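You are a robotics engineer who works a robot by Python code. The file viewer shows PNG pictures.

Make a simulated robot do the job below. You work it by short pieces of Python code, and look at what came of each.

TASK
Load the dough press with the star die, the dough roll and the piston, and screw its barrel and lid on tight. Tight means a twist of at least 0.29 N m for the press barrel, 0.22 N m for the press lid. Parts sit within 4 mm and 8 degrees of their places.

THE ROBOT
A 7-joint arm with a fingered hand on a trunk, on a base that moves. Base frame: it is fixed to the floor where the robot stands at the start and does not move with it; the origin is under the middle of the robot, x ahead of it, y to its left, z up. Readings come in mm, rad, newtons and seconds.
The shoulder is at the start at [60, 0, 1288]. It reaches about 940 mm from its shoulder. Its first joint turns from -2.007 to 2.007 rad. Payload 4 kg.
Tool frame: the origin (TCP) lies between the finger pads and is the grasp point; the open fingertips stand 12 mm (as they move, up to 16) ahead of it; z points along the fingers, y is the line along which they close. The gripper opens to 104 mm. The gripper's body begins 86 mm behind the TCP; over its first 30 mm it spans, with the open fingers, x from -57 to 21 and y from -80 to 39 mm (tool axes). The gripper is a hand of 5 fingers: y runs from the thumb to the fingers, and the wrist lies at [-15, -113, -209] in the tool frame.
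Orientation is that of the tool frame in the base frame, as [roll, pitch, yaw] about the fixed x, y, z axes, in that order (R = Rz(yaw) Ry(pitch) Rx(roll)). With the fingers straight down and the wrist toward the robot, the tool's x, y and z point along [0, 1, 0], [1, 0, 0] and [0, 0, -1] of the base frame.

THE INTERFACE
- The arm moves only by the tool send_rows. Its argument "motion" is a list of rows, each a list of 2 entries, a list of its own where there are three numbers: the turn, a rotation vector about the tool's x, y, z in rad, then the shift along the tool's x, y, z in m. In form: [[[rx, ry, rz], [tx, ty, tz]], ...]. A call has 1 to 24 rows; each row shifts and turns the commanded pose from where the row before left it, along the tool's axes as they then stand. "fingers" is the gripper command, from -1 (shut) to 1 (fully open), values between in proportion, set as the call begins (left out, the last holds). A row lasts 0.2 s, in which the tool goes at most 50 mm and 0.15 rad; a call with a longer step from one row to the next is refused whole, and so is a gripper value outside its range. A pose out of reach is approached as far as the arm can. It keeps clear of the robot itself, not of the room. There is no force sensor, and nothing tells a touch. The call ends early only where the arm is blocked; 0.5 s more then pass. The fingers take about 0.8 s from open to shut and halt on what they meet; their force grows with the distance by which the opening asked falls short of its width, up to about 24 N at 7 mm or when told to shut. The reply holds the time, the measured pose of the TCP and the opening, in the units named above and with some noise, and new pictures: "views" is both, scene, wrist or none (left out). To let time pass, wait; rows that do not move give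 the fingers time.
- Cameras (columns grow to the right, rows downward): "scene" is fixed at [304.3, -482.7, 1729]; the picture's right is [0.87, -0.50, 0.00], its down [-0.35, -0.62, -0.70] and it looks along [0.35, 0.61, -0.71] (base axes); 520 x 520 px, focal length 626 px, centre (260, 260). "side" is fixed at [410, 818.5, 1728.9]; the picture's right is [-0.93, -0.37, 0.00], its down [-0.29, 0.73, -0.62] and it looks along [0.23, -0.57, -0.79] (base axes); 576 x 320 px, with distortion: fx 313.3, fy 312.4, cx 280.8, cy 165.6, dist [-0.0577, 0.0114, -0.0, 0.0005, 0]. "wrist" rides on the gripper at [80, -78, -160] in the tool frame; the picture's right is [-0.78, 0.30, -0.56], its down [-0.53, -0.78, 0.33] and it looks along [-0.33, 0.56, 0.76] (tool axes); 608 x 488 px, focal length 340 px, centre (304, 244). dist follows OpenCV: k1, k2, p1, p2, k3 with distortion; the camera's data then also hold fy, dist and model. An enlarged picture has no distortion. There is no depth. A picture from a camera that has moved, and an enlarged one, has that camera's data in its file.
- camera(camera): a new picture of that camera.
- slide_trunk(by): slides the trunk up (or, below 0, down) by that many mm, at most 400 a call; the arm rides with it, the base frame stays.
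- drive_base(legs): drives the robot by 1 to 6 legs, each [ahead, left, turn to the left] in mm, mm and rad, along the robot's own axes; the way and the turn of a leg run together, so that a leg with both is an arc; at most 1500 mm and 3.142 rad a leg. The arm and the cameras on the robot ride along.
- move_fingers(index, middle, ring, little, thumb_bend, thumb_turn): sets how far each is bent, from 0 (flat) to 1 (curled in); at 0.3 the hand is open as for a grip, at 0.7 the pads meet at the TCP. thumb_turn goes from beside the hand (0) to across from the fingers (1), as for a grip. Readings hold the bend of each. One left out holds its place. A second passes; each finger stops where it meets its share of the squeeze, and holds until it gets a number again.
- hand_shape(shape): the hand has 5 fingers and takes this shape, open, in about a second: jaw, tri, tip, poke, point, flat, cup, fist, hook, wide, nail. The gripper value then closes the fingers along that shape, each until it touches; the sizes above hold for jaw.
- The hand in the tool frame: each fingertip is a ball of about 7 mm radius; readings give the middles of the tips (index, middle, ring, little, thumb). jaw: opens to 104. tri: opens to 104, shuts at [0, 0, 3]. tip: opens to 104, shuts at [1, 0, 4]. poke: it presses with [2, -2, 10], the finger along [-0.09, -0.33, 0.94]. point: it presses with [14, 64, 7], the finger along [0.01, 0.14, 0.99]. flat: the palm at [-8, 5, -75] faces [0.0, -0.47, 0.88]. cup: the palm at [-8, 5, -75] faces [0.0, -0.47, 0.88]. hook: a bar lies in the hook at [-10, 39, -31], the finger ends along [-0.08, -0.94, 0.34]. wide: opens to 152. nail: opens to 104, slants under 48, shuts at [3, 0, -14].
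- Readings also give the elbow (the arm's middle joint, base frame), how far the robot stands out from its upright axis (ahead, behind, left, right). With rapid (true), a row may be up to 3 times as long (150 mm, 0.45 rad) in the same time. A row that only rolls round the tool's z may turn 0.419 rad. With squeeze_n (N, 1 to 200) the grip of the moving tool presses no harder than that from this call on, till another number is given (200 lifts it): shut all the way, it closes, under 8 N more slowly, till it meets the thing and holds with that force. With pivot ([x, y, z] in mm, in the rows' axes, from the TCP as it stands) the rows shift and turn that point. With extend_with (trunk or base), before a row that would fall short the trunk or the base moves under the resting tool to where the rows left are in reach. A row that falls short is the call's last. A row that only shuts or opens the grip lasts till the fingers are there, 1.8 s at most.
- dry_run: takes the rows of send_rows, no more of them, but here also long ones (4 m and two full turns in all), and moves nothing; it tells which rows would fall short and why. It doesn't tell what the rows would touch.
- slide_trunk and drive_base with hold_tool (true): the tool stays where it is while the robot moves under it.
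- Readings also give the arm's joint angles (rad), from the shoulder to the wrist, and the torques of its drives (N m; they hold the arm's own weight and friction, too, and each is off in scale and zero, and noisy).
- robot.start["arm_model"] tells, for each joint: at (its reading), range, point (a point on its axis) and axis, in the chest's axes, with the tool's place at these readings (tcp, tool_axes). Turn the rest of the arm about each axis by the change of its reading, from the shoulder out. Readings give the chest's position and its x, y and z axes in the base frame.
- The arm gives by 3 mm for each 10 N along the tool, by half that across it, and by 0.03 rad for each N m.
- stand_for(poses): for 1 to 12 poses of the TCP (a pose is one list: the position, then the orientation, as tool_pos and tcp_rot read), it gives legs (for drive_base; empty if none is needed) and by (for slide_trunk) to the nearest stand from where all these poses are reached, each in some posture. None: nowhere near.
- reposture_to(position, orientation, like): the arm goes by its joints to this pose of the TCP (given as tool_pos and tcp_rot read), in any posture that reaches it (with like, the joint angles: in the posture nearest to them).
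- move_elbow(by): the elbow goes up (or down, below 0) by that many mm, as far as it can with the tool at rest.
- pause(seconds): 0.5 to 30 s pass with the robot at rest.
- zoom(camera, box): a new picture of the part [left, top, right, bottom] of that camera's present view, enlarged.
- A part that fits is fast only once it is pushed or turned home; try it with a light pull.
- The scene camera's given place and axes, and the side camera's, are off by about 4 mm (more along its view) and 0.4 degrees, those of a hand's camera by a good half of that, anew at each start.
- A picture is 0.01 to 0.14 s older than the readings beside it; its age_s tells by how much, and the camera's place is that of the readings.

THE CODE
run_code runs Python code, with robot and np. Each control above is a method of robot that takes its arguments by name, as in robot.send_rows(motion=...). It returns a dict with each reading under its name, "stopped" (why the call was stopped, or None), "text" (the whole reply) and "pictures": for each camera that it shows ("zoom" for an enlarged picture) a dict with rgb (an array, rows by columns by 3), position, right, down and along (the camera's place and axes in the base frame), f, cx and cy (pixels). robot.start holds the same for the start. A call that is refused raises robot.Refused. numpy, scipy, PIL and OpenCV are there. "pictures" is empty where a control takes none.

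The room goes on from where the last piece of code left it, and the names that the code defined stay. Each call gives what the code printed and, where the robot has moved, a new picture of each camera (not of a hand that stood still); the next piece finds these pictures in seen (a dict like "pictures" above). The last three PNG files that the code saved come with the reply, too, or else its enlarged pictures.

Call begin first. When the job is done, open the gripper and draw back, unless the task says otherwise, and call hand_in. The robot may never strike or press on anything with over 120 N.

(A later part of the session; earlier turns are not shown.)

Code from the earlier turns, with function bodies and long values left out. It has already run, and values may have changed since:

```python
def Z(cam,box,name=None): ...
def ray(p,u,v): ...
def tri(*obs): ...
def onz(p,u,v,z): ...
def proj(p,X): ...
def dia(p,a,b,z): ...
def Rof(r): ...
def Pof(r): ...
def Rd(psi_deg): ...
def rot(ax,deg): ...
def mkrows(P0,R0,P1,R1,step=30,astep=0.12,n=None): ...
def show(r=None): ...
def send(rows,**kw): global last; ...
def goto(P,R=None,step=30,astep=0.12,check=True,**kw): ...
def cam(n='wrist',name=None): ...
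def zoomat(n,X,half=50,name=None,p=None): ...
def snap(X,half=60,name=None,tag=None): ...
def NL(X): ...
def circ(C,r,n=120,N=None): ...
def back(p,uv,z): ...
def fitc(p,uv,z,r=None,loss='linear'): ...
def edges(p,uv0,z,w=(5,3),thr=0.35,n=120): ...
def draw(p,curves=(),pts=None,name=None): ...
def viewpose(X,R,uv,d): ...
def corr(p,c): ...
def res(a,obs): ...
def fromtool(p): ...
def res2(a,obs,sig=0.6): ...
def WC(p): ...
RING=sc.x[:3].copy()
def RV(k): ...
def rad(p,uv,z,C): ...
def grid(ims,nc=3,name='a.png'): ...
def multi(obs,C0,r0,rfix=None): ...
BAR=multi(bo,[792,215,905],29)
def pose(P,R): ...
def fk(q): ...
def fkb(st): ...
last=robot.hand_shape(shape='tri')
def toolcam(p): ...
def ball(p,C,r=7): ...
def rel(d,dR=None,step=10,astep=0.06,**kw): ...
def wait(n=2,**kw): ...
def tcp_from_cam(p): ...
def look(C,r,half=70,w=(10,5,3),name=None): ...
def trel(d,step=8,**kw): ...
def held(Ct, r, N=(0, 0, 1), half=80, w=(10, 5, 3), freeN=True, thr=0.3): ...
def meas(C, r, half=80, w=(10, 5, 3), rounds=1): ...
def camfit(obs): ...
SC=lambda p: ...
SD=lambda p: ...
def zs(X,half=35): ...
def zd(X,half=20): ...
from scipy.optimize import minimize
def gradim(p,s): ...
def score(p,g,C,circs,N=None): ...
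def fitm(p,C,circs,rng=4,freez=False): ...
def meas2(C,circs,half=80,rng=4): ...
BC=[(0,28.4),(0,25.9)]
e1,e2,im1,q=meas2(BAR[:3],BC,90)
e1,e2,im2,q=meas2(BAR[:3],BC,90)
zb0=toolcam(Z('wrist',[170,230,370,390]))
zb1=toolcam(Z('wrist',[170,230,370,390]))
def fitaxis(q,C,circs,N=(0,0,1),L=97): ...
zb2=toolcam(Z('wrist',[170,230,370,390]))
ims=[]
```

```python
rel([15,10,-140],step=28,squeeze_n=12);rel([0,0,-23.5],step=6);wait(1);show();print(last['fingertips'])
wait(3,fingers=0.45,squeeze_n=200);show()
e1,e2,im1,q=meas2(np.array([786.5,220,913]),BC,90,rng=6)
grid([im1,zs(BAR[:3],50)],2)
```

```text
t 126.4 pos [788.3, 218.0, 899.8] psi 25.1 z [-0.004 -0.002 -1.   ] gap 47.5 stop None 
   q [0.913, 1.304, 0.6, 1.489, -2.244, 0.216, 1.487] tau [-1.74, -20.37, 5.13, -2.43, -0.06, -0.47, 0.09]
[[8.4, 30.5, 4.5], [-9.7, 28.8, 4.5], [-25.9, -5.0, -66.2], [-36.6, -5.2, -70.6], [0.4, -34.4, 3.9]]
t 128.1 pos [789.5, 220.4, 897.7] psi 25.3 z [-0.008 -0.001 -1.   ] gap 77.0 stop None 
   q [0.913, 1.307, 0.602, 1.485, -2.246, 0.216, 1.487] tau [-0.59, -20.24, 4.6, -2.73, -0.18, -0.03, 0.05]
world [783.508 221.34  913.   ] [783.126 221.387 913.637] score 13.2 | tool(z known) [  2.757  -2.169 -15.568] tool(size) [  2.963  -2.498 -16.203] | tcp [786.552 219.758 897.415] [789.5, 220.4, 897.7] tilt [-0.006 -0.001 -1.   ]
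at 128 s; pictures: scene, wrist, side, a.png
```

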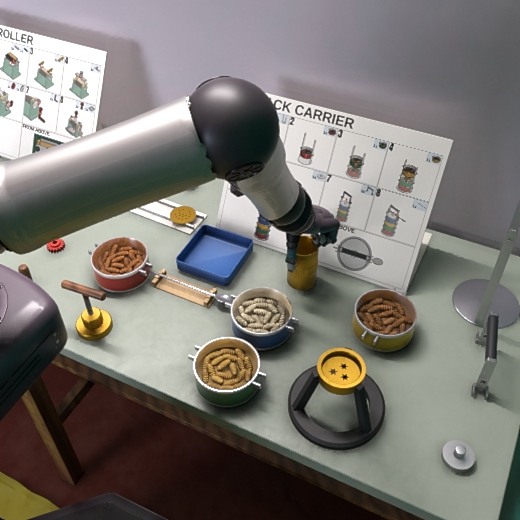

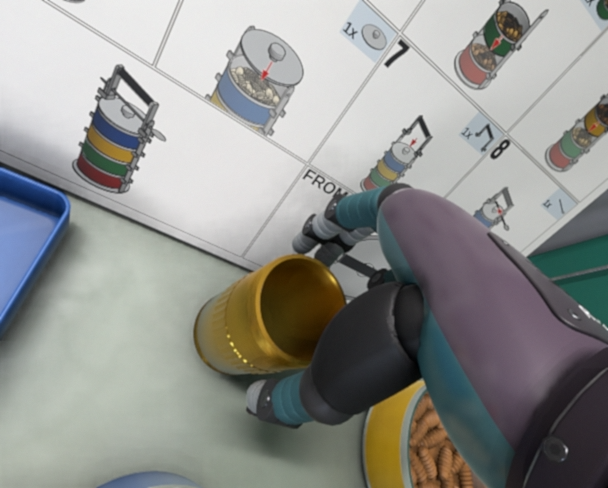

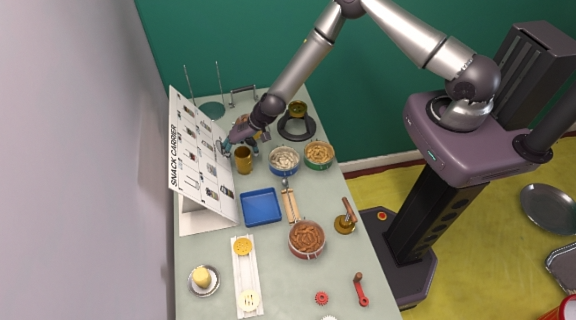

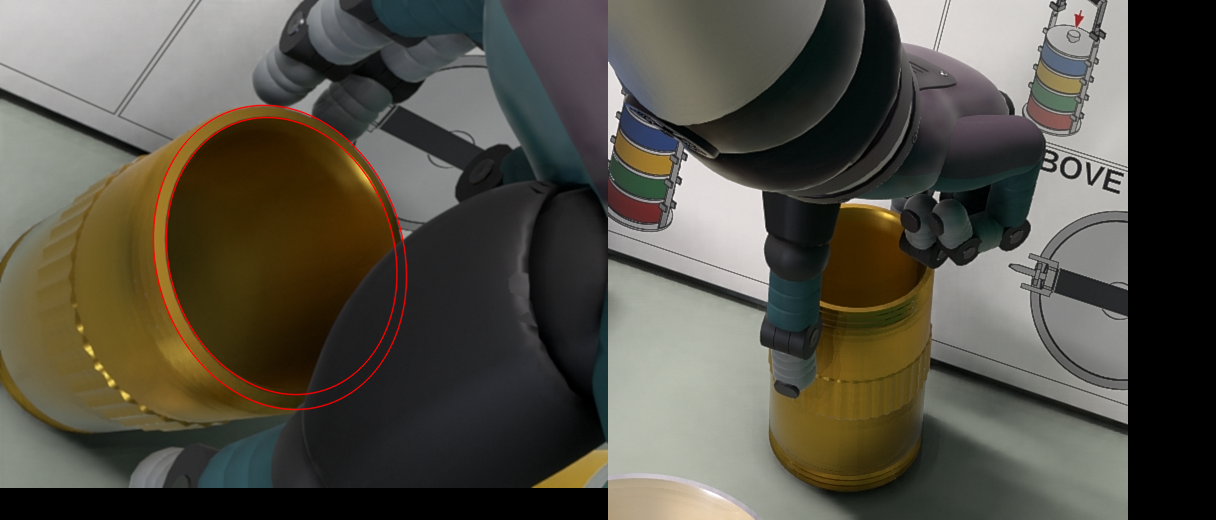

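```python
def hb(C=(0,-0.5,-16),N=(0,0,1)):
    q=toolcam(Z('wrist',[170,230,370,390]));C,N,s_=fitaxis(q,C,BC,N);Nn=N/np.linalg.norm(N)
    print('t',last['time_s'],'top',C,'tilt',np.degrees(N[:2]),'bottom',C+96*Nn,'gap',last['finger_gap'],'score %.1f'%s_)
    return C,N,draw(q,[circ(C,28.4,N=Nn),circ(C+96*Nn,27.6,N=Nn),circ(C+96*Nn,25.5,N=Nn)])
trel([3.6,-1.8,0]);wait(1)
wait(3,fingers=-1,squeeze_n=6);wait(1);wait(2,fingers=-1,squeeze_n=10)
C,N,im1=hb()
rel([0,0,12],step=4);wait(1);C,N,im2=hb(C,N)
wait(12);C,N,im3=hb(C,N)
wait(12);C,N,im4=hb(C,N);print(last['fingertips'])
grid([im1,im2,im3,im4],2)
```

```text
t 132.4 top [ -0.97   -0.129 -15.443] tilt [-0.28   1.142] bottom [-1.44   1.783 80.537] gap 50.1 score 12.6
t 133.9 top [ -1.618   0.361 -13.226] tilt [0.484 2.802] bottom [-0.807  5.051 82.656] gap 50.0 score 12.6
t 136.3 top [ -1.629   0.49  -12.942] tilt [0.585 3.025] bottom [-0.65   5.551 82.919] gap 50.0 score 12.5
t 138.8 top [ -2.012   0.619 -13.264] tilt [1.423 2.29 ] bottom [ 0.371  4.451 82.63 ] gap 49.6 score 12.2
[[9.1, 32.4, 3.9], [-9.3, 31.8, 3.7], [-26.4, -3.5, -64.9], [-37.5, -6.5, -69.7], [-1.1, -34.4, 2.2]]
at 139 s; pictures: scene, wrist, side, a.png
```

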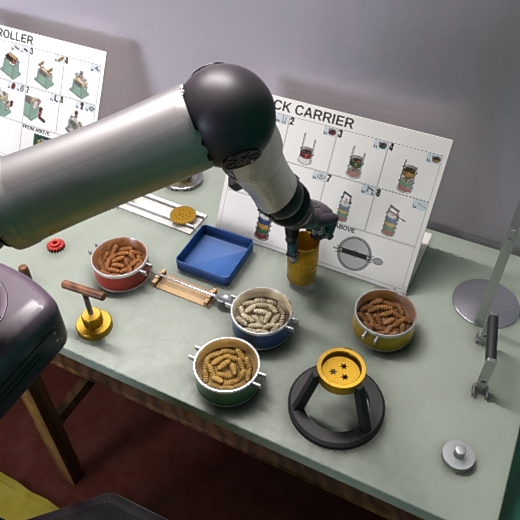

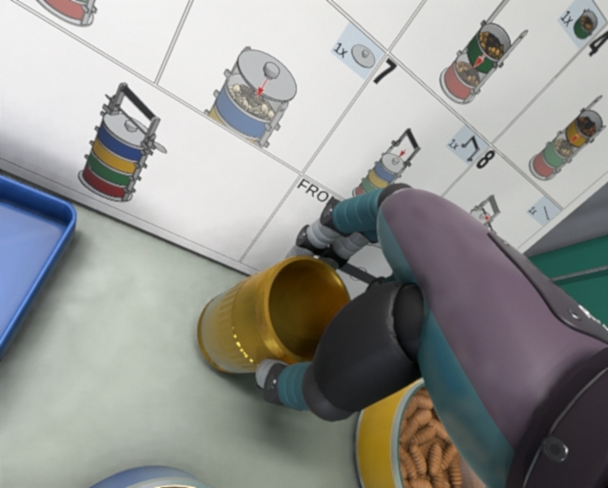

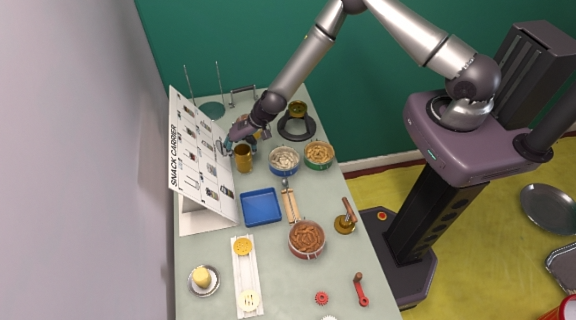

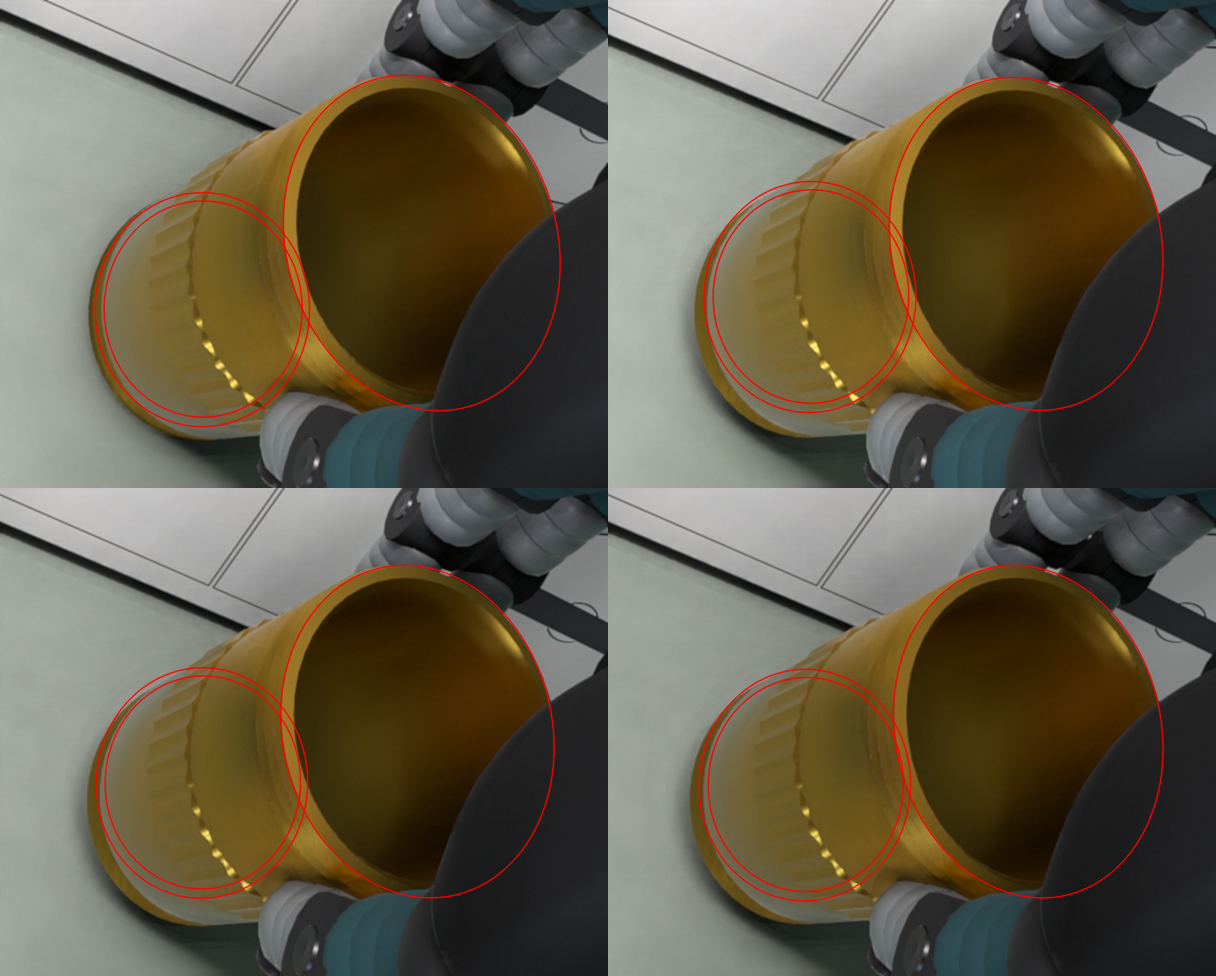

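```python
rel([-10,-5,150],step=25)
goto([682,-49,1060],Rd(70),step=25);wait(1);show();print(NL(np.array(last['elbow'])))
rel([0,0,-30],step=10);wait(2);show()
C,N,im1=hb(C,N)
e1,e2,im2=meas(RING,36.96,70,w=(10,5,3))
a=zs(RING+[0,0,30],45);b=zd(RING+[0,0,30],22)
grid([im1,im2,a,b],2)
```

```text
t 144.8 pos [684.2, -48.8, 1057.5] psi 70.1 z [ 0.006  0.004 -1.   ] gap 49.8 stop None 
   q [1.171, 0.874, 0.045, 1.485, -2.424, -1.042, 0.932] tau [-0.81, -20.42, 1.06, -5.94, 0.79, -0.93, 0.06]
[ 337.981 -279.293 1514.8  ]
t 146.5 pos [684.0, -48.2, 1027.1] psi 70.1 z [ 0.006  0.002 -1.   ] gap 49.8 stop None 
   q [1.171, 0.935, 0.042, 1.477, -2.405, -1.005, 0.887] tau [-0.38, -21.69, 1.18, -5.19, 0.79, -0.89, 0.06]
t 146.5 top [ -1.517   0.923 -12.743] tilt [1.487 2.317] bottom [ 0.972  4.8   83.147] gap 49.8 score 14.0
n 82 world [682.203 -48.411 929.314] r 36.94 | tool(z known) [ 0.221  0.424 97.748] tool(size) [ 0.176  0.467 97.895] | tcp [ 681.659  -49.144 1027.06 ] [684.0, -48.2, 1027.1] tilt [ 0.006  0.003 -1.   ]
at 147 s; pictures: scene, wrist, side, a.png
```

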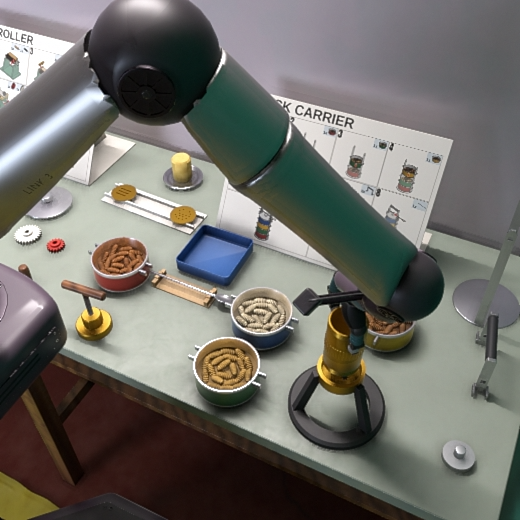

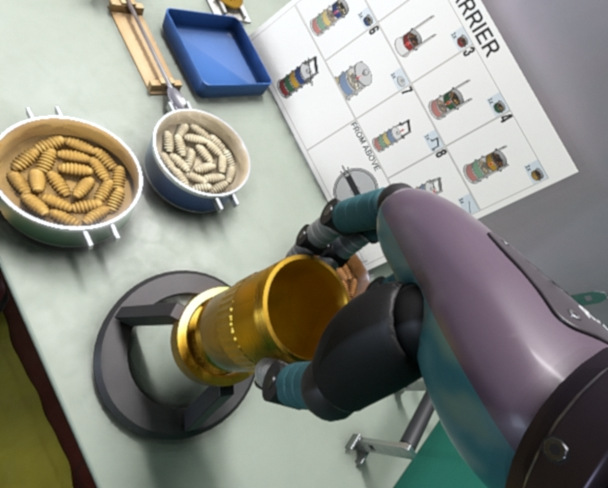

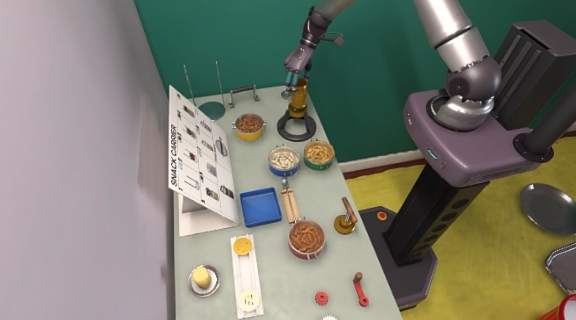

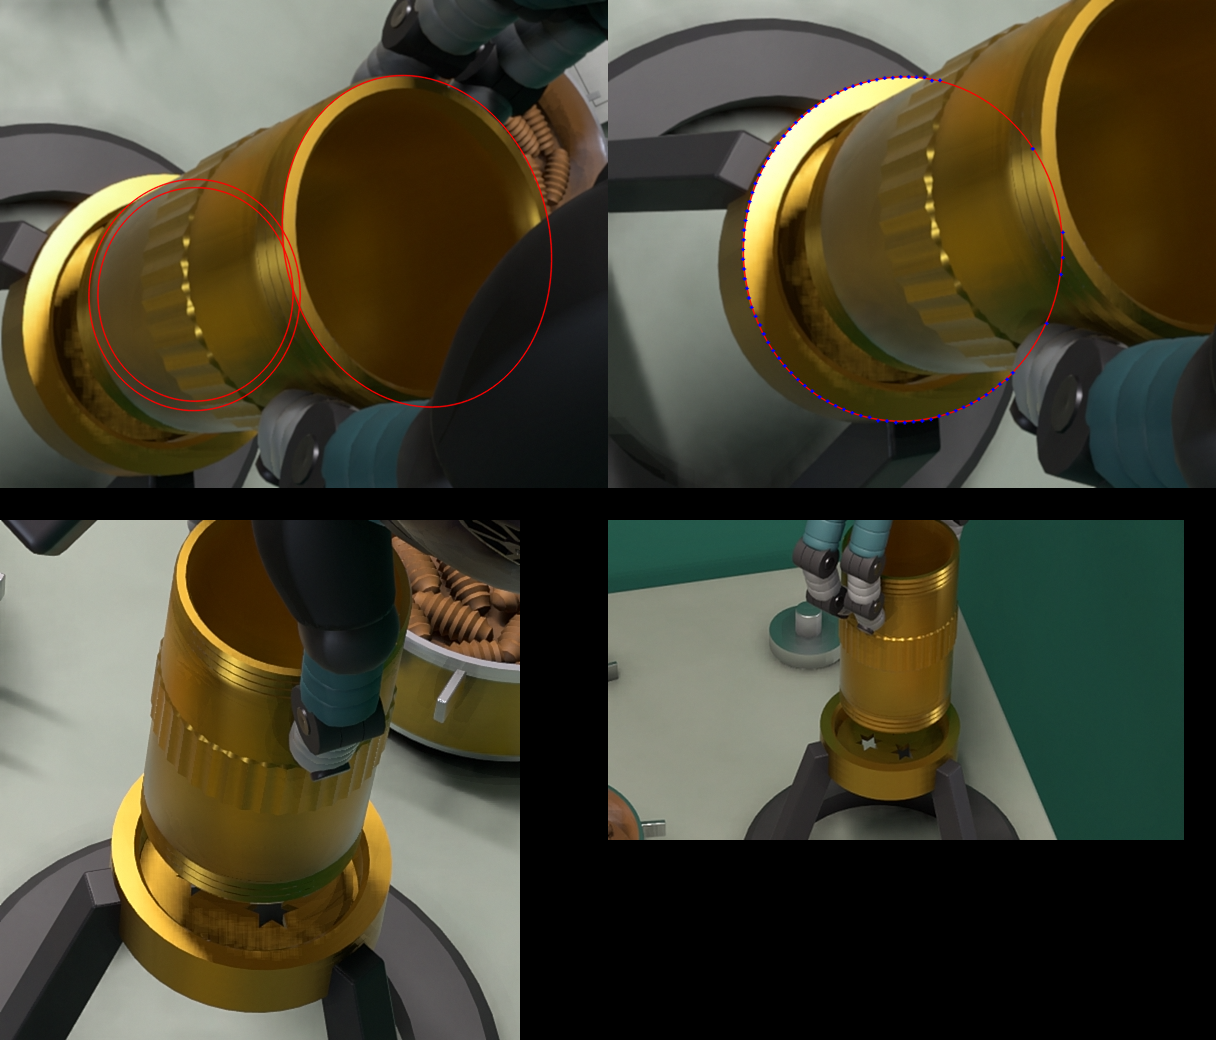

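```python
RING=np.array([682.1,-49.0,929.3])
def local(p,C=None,circs=[(0,36.96),(0,31.0)]):
    C=RING if C is None else C
    C1,C2,s_=fitm(p,C,circs,3);q=dict(p);q['position']=p['position']-(C1-C);print('local shift',C1-C);return q
al=local(a);bl=local(b)
wl=local(WC(zoomat('wrist',RING,70,None,WC(cam()))))
def ov(p,zb,off=(0,0),offt=(0,0),L=96):
    c=np.array([RING[0]+off[0],RING[1]+off[1],zb]);t=np.array([RING[0]+offt[0],RING[1]+offt[1],zb+L])
    return draw(p,[circ(RING,37),circ(c,27.8),circ(t,28.4)])
grid([ov(al,945),ov(bl,945),ov(wl,945)],3)
```

```text
local shift [-0.366 -1.606  0.   ]
local shift [0.765 1.286 0.   ]
local shift [0.083 0.463 0.   ]
at 147 s; pictures: a.png
```

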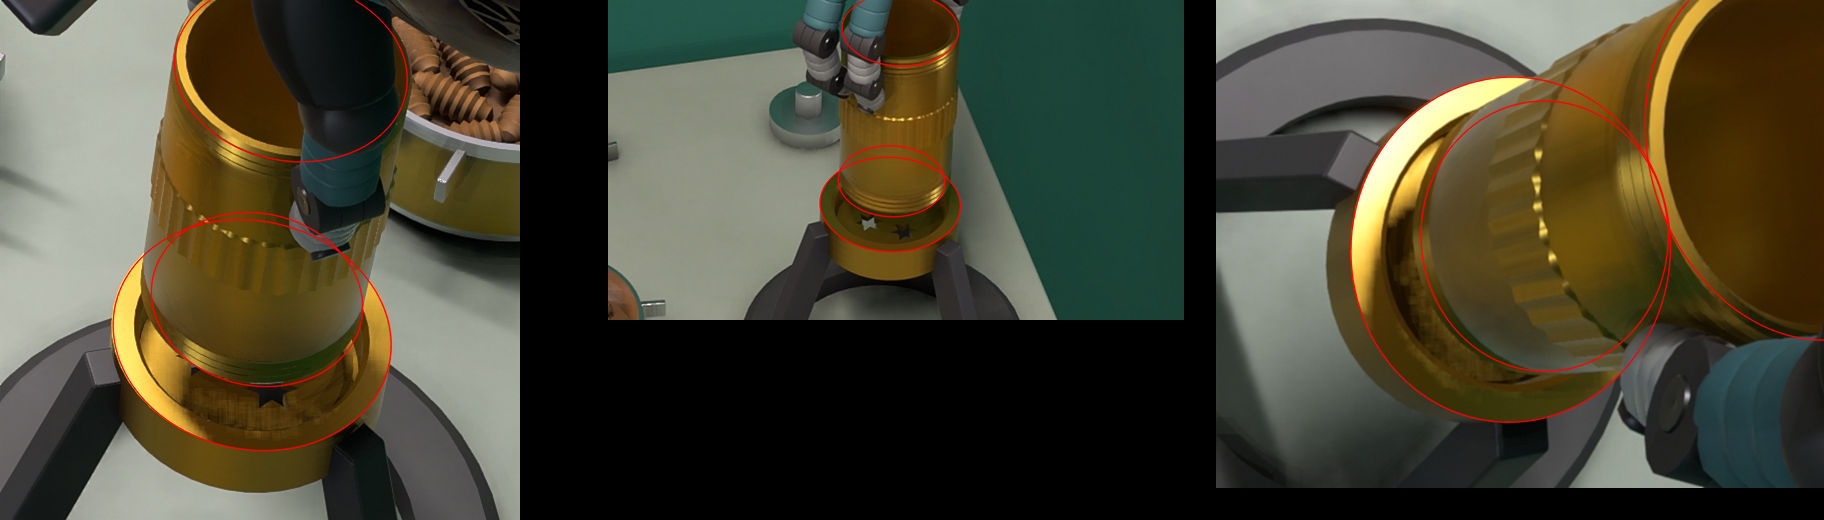

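```python
rel([0.3,0,-12.5],dR=rot([0,1,0],-1.2),step=4);wait(2);show()
sh_s=al['position']-a['position'];sh_d=bl['position']-b['position']
def zsl(X,half=35):
    q=zs(X,half);q['position']=q['position']+sh_s;return q
def zdl(X,half=20):
    q=zd(X,half);q['position']=q['position']+sh_d;return q
a2=zsl(RING+[0,0,40],55);b2=zdl(RING+[0,0,45],24);wl=local(WC(zoomat('wrist',RING+[0,0,30],90,None,WC(cam()))))
a3=zsl(RING,28);b3=zdl(RING,12)
grid([ov(a2,934,L=95),ov(b2,934,L=95),ov(wl,934,L=95),ov(a3,934),ov(b3,934)],3)
```

```text
t 148.3 pos [682.9, -48.7, 1015.8] psi 70.2 z [ 0.024  0.002 -1.   ] gap 49.8 stop None 
   q [1.194, 0.956, 0.07, 1.487, -2.403, -0.969, 0.857] tau [-0.43, -21.11, 1.33, -4.95, 0.8, -0.9, 0.07]
local shift [1.452 0.357 0.   ]
at 148 s; pictures: scene, wrist, side, a.png
```

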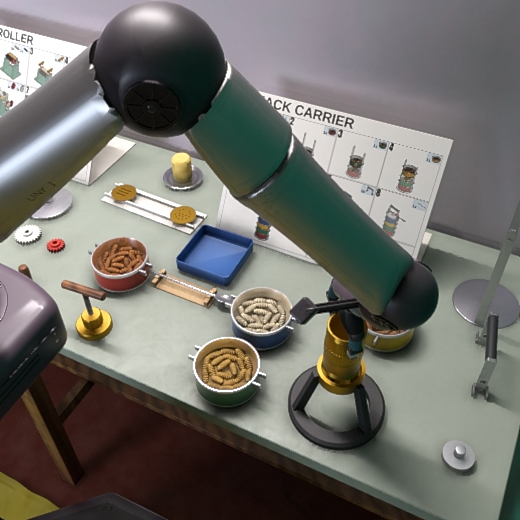

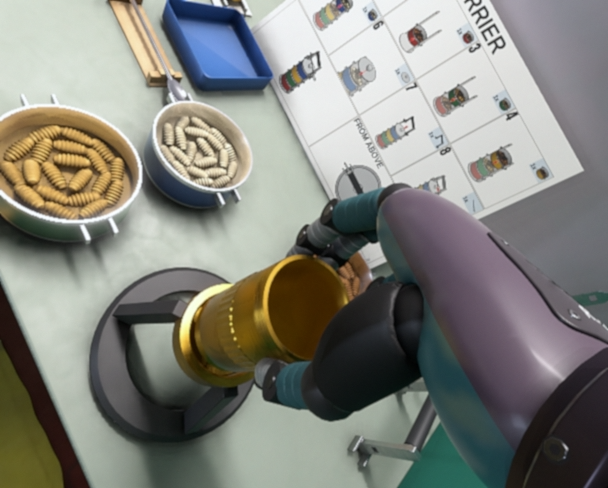

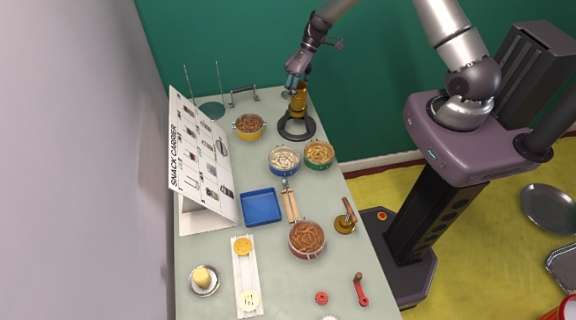

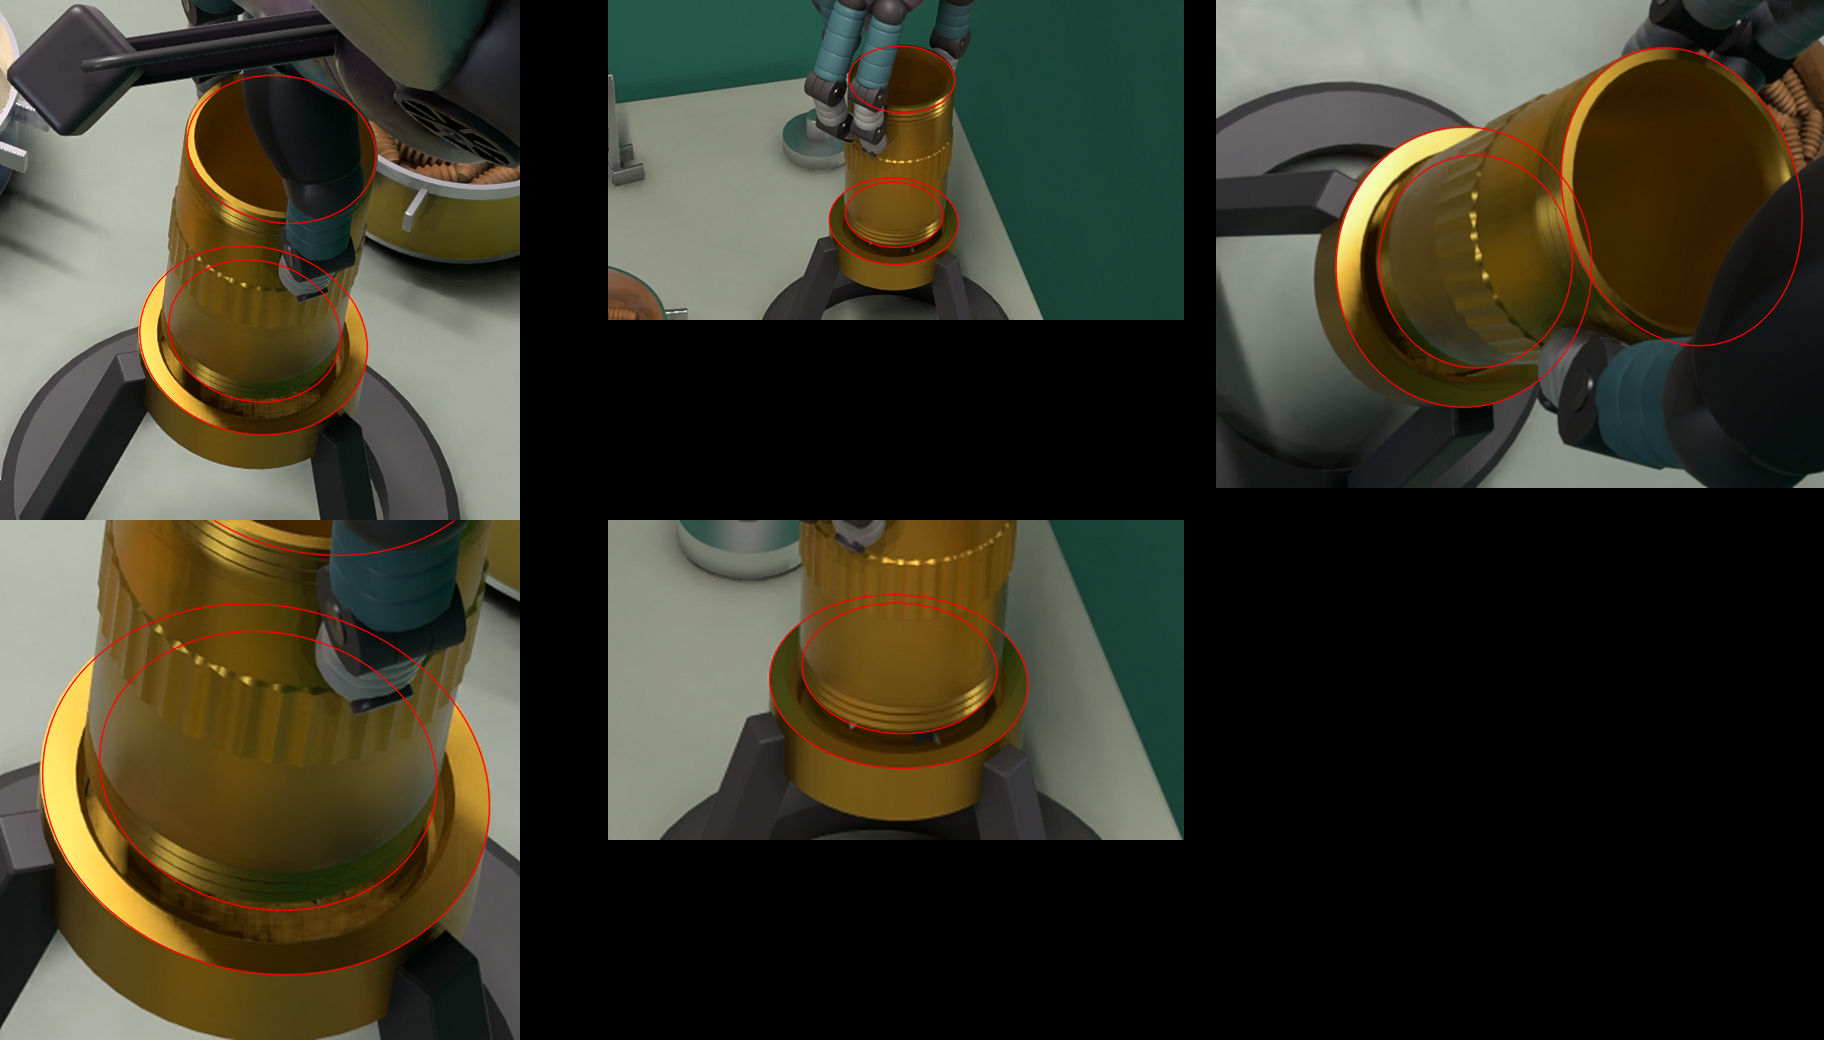

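```python
def tau(n=4):
    global last
    T=[]
    for i in range(n):
        last=robot.pause(seconds=0.5);T.append(last['joint torques'])
    return np.mean(T,0)
def topz(p,z0,circs=BC,xy=None,rng=6):
    # height of a circle that lies on the press axis, from one picture
    g=gradim(p,0.8);xy=RING[:2] if xy is None else xy
    zz=np.arange(z0-rng,z0+rng,0.1);s_=[score(p,g,[xy[0],xy[1],z],circs) for z in zz];return zz[int(np.argmax(s_))]
rel([0.3,0,0]);ims=[]
for i in range(5):
    rel([0,0,-3]);wait(1)
    p=cam();P,R=tcp_from_cam(p)
    zt=1030-3*(i+1);a_=zsl([*RING[:2],zt],25);b_=zdl([*RING[:2],zt],12)
    print(i,last['tool_pos'],P,'tau',last['joint torques'],'top z',topz(a_,zt),topz(b_,zt),last['stopped'])
    if i in(2,3,4): ims.append(zsl(RING,28))
grid(ims,3)
```

```text
0 [684.0, -49.6, 1012.0] [ 683.102  -48.702 1010.214] tau [-0.27, -21.3, 1.33, -4.96, 0.79, -0.87, 0.06] top z 1028.8000000000018 1026.7000000000012 None
1 [683.9, -48.1, 1008.2] [ 683.147  -49.091 1008.3  ] tau [-0.59, -21.2, 1.4, -4.88, 0.83, -0.94, 0.05] top z 1025.8000000000018 1024.6000000000015 None
2 [683.0, -46.6, 1007.5] [ 682.786  -48.247 1006.336] tau [-0.72, -20.61, 1.43, -4.65, 0.74, -0.71, 0.07] top z 1023.900000000002 1022.7000000000018 None
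3 [683.8, -46.1, 1006.9] [ 681.694  -49.763 1004.949] tau [-0.3, -17.13, 1.19, -3.68, 0.39, -0.28, -0.05] top z 1023.8000000000027 1022.8000000000025 None
4 [683.3, -47.2, 1006.0] [ 683.104  -47.396 1004.811] tau [-1.35, -15.44, 0.55, -2.71, 0.15, 0.28, -0.03] top z 1020.9000000000027 1020.9000000000027 None
at 154 s; pictures: scene, wrist, side, a.png
```

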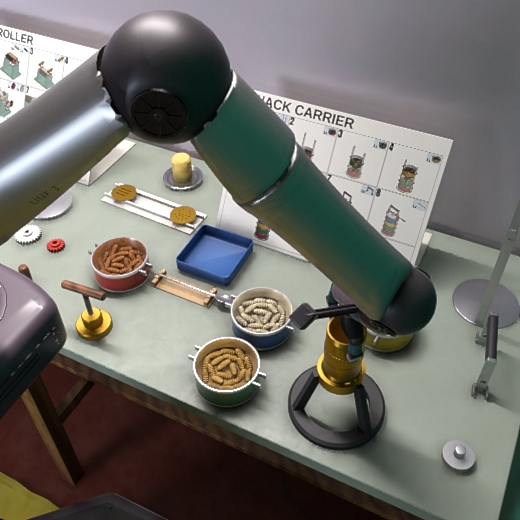

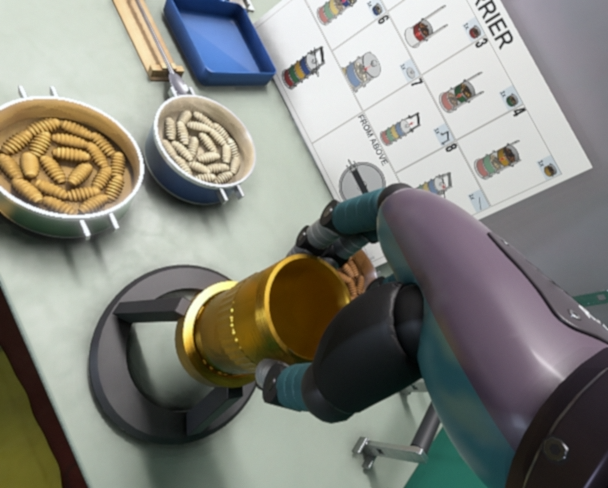

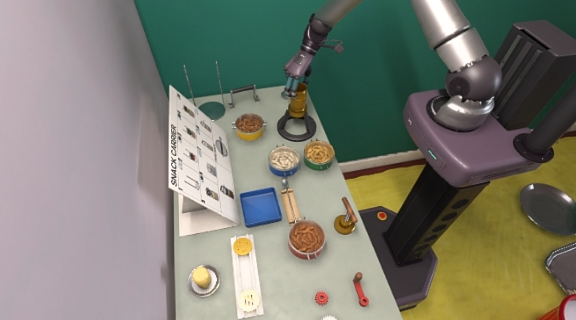

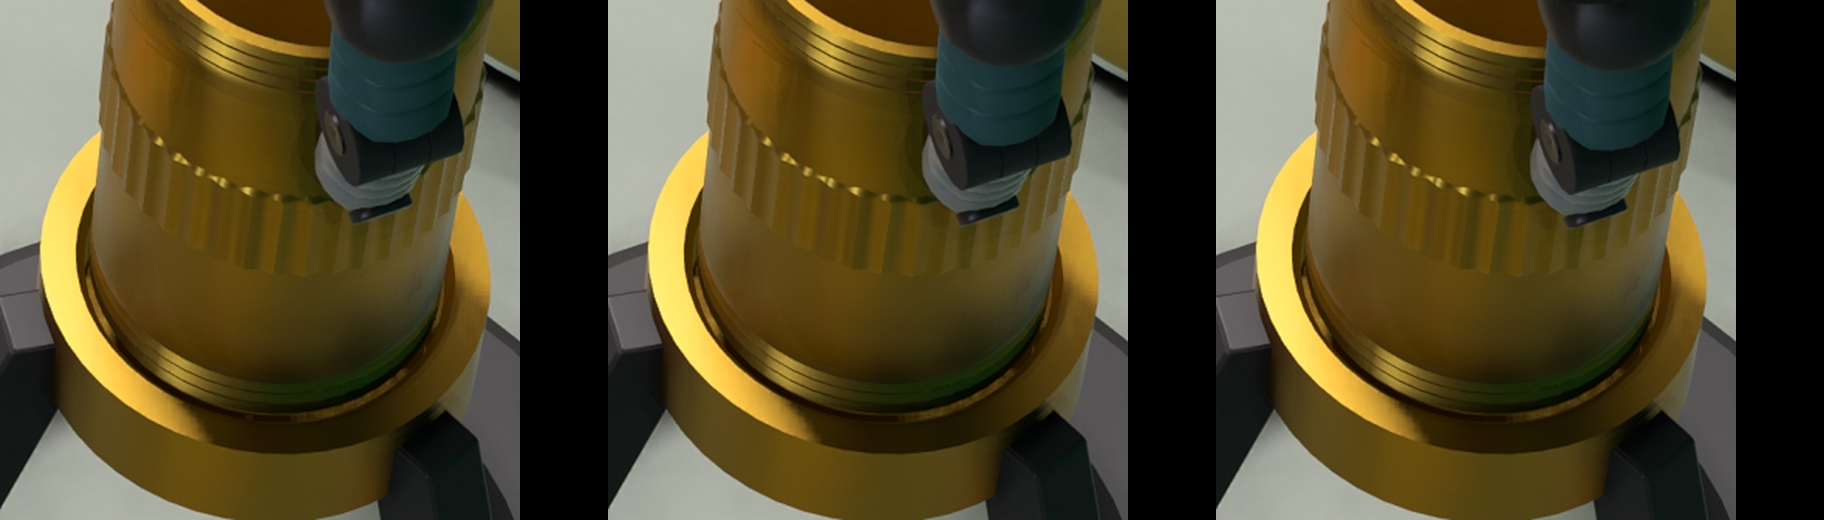

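```python
def turn(deg,dz=0,piv=(0,0,0),rate=5,**kw):
    # deg>0: clockwise seen from above, about the true vertical through piv (tool frame)
    R=Rof(last);ax=R.T@np.array([0,0,-1.]);n=max(1,int(np.ceil(abs(deg)/rate)))
    rows=[[list(map(float,ax*np.radians(deg)/n)),list(map(float,ax*dz/n/1000))]]*n
    return send(rows,pivot=list(map(float,piv)),**kw)
def psi(r=None):
    R=Rof(r or last);return np.degrees(np.arctan2(R[1,1],R[0,1]))
def status(zt):
    a_=zsl([*RING[:2],zt],25);b_=zdl([*RING[:2],zt],12);z1_,z2_=topz(a_,zt),topz(b_,zt)
    print('psi %.1f'%psi(),last['tool_pos'],'tau',last['joint torques'],'top %.1f %.1f'%(z1_,z2_),'gap',last['finger_gap'],last['stopped']);return z2_
rel([0,0,2.5]);wait(1);zt=status(1023)
ims=[zsl(RING,28)]
for i in range(3):
    turn(30,0.3,piv=(-1.2,0.5,0));wait(1);zt=status(zt);ims.append(zsl(RING,28))
grid(ims,2)
```

```text
psi 70.2 [683.3, -47.2, 1006.3] tau [-1.16, -17.43, 0.75, -3.27, 0.36, -0.22, 0.03] top 1023.8 1022.7 gap 50.4 None
psi 40.0 [683.7, -47.6, 1006.3] tau [-0.87, -16.82, 1.71, -2.51, 0.39, -0.5, 0.08] top 1023.9 1022.4 gap 49.4 None
psi 10.1 [684.7, -47.8, 1005.3] tau [-1.92, -15.5, 2.19, -2.18, 0.17, -0.82, 0.1] top 1023.6 1022.1 gap 49.1 None
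psi -20.0 [684.8, -47.6, 1005.1] tau [-2.53, -15.74, 0.92, -2.62, 0.0, -0.97, 0.19] top 1023.2 1021.9 gap 50.1 None
at 161 s; pictures: scene, wrist, side, a.png
```

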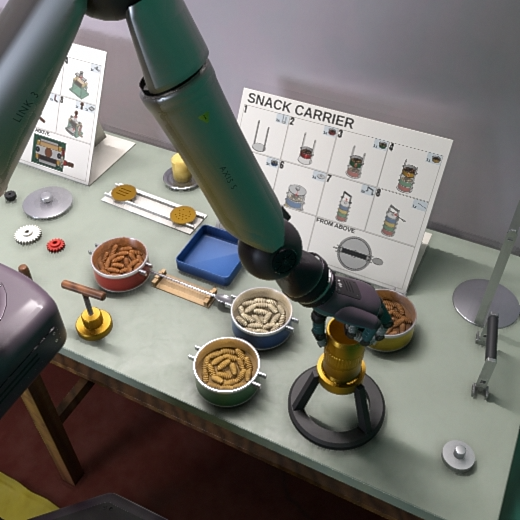

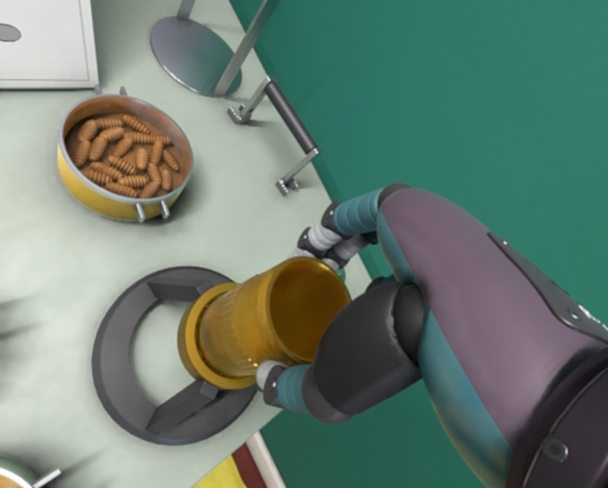

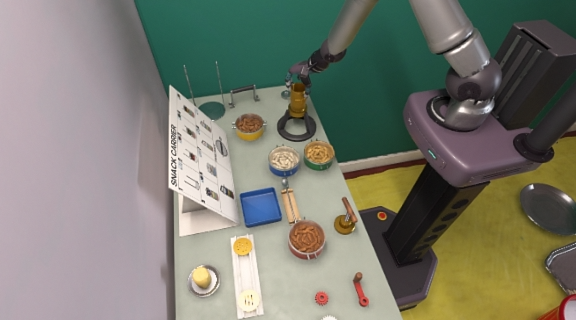

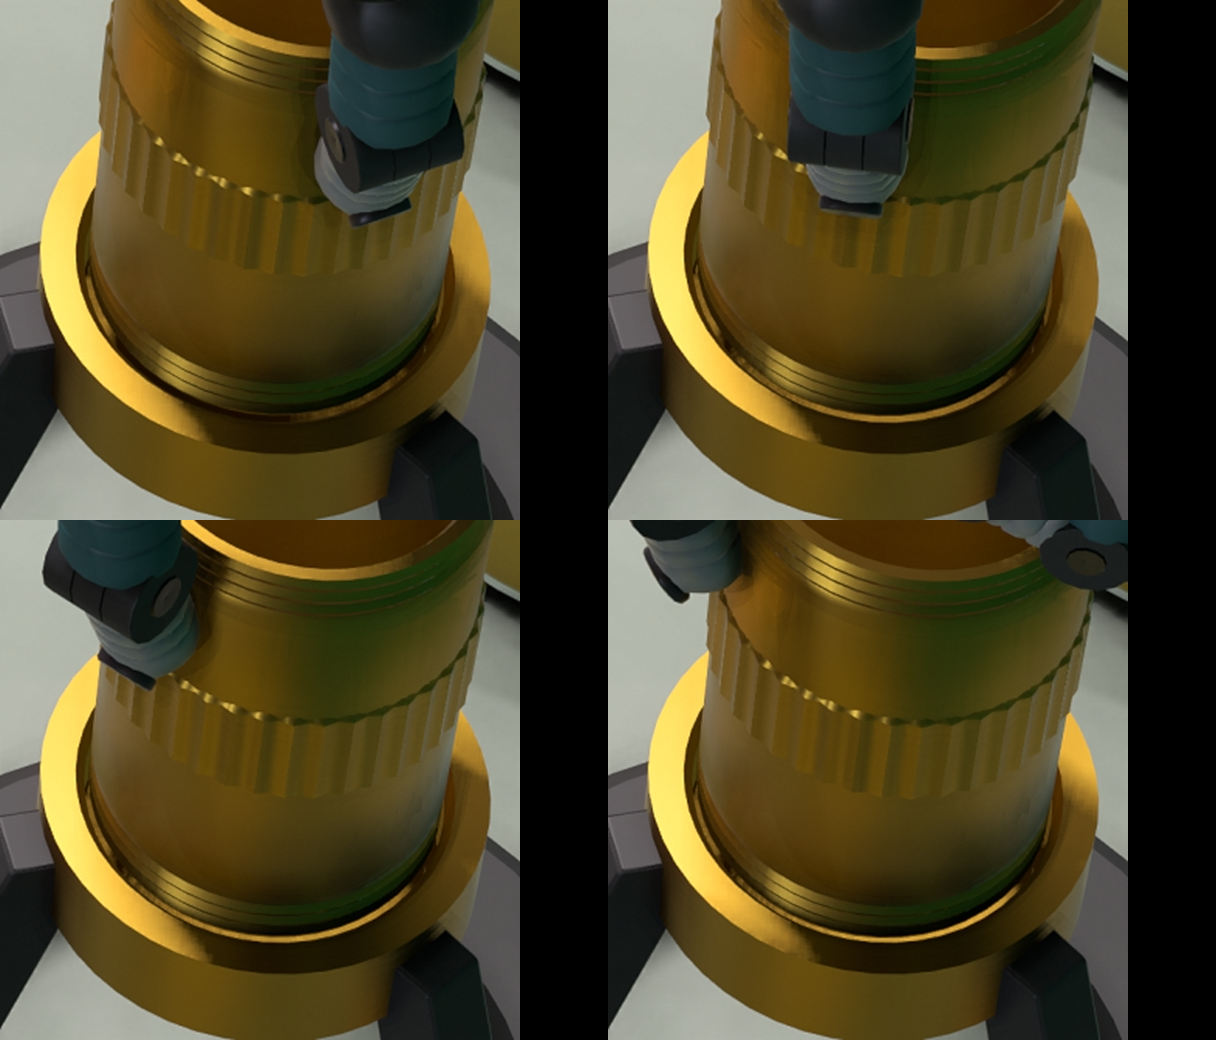

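```python
rel([0,0,2.0]);wait(1)
wait(3,fingers=0.5);zt=status(zt)
top=lambda:np.array([*RING[:2],zt+0.5])
e1,e2,im1,q=meas2(top(),BC,90)
goto([682.5,-48.5,1008],Rd(70),astep=0.14);wait(1);show()
e1,e2,im2,q=meas2(top(),BC,90)
grid([im1,im2,ov(zsl(RING+[0,0,40],55),zt-95,L=95.5),ov(zdl(RING+[0,0,45],24),zt-95,L=95.5)],2)
```

```text
psi -19.9 [685.6, -46.1, 1006.0] tau [-0.49, -16.28, -1.5, -3.33, 0.07, -0.79, 0.02] top 1023.2 1021.9 gap 77.8 None
world [ 680.004  -47.072 1022.4  ] [ 680.341  -47.519 1021.59 ] score 11.1 | tool(z known) [ -3.224  -1.875 -17.696] tool(size) [ -3.514  -1.412 -16.877] | tcp [ 682.894  -45.028 1004.665] [685.6, -46.1, 1006.0] tilt [ 0.001 -0.019 -1.   ]
t 166.6 pos [680.3, -48.4, 1006.7] psi 69.9 z [-0.001 -0.002 -1.   ] gap 77.8 stop None 
   q [1.869, 1.569, 1.368, 1.473, -0.935, 1.075, -1.222] tau [-0.19, -18.11, 7.96, 0.47, 0.61, -0.25, 0.07]
world [ 682.611  -48.622 1022.4  ] [ 683.054  -48.308 1021.547] score 14.0 | tool(z known) [ -1.172   0.924 -15.627] tool(size) [ -1.48    1.373 -14.775] | tcp [ 681.181  -49.106 1006.774] [680.3, -48.4, 1006.7] tilt [-0.001 -0.001 -1.   ]
at 167 s; pictures: scene, wrist, side, a.png
```

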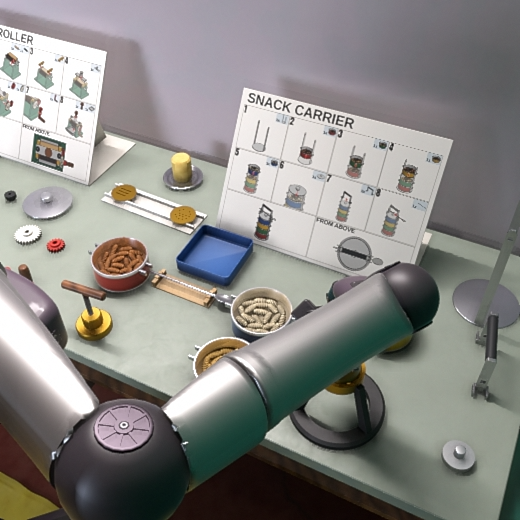

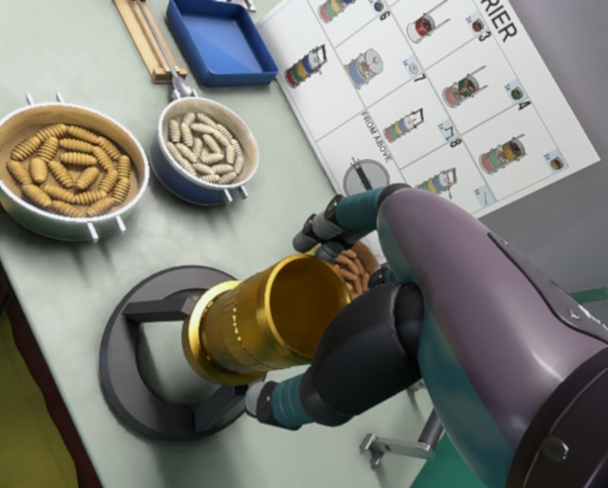

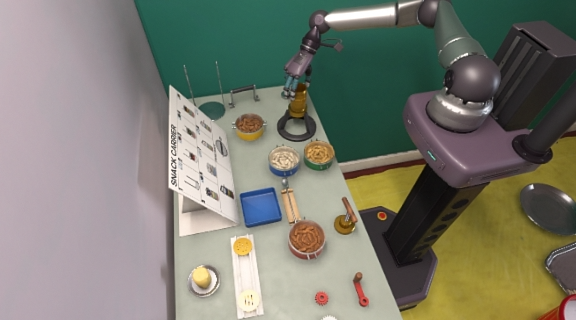

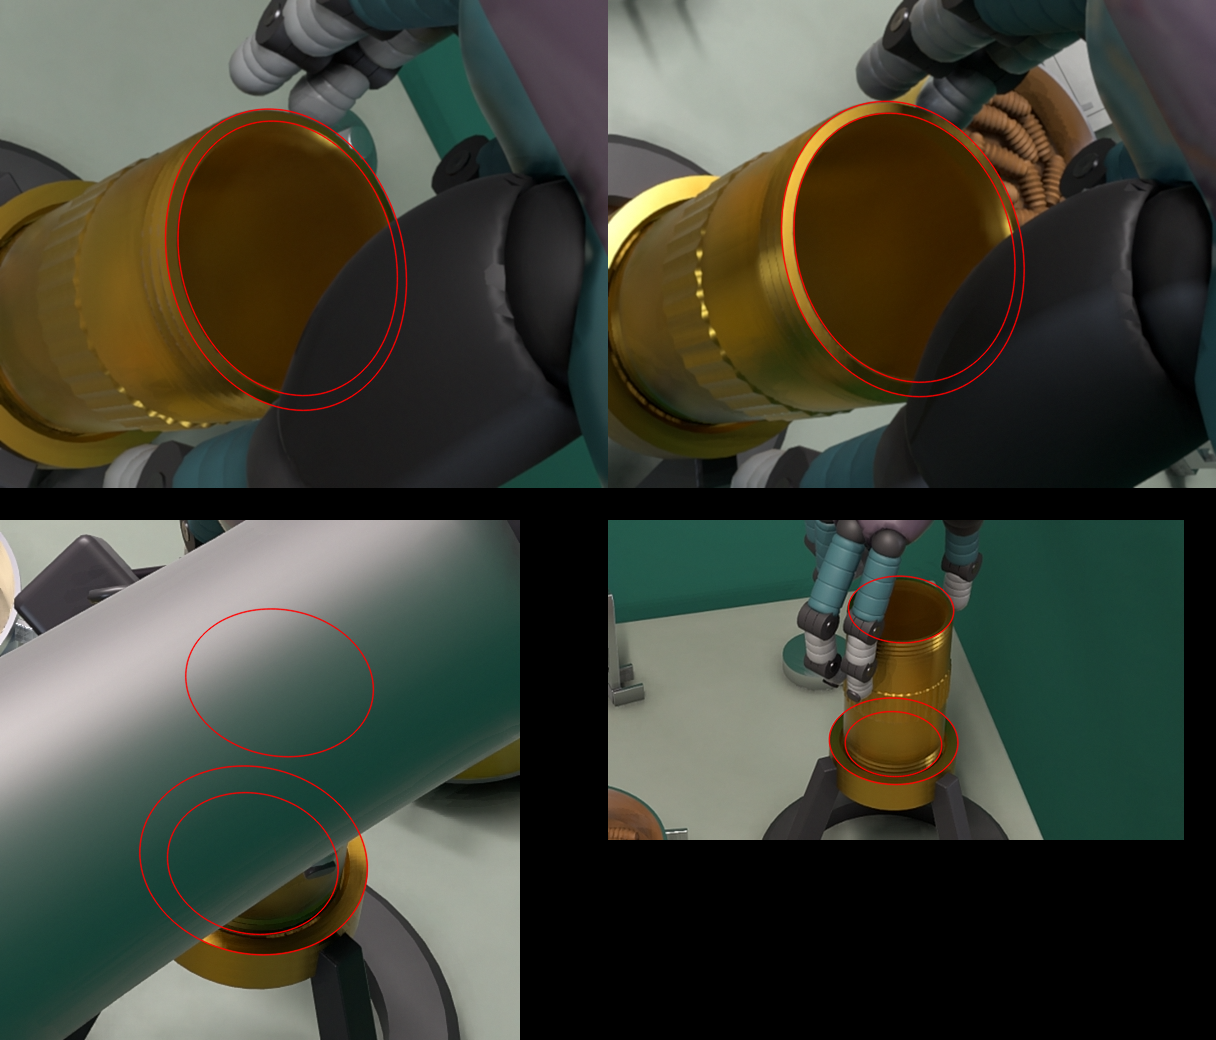

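```python
print(NL(np.array(last['elbow'])))
wait(2,fingers=0.7)
last=robot.move_elbow(by=230);show();print(NL(np.array(last['elbow'])))
e1,e2,im2,q=meas2(top(),BC,90)
```

```text
[ 132.354 -371.668 1283.3  ]
t 169.8 pos [680.6, -48.6, 1006.6] psi 69.7 z [-0.001 -0.002 -1.   ] gap 87.1 stop None 
   q [1.26, 0.977, 0.175, 1.471, 0.621, 0.934, -2.196] tau [-0.82, -19.83, 1.38, -4.56, 0.62, 0.63, -0.01]
[ 325.434 -315.434 1478.7  ]
world [ 682.604  -48.897 1022.4  ] [ 683.025  -48.574 1021.58 ] score 14.0 | tool(z known) [ -0.833   0.726 -15.802] tool(size) [ -1.116   1.175 -14.983] | tcp [ 681.565  -49.31  1006.599] [680.6, -48.6, 1006.6] tilt [-0.    -0.001 -1.   ]
at 170 s; pictures: scene, wrist, side, 389_zoom.png
```

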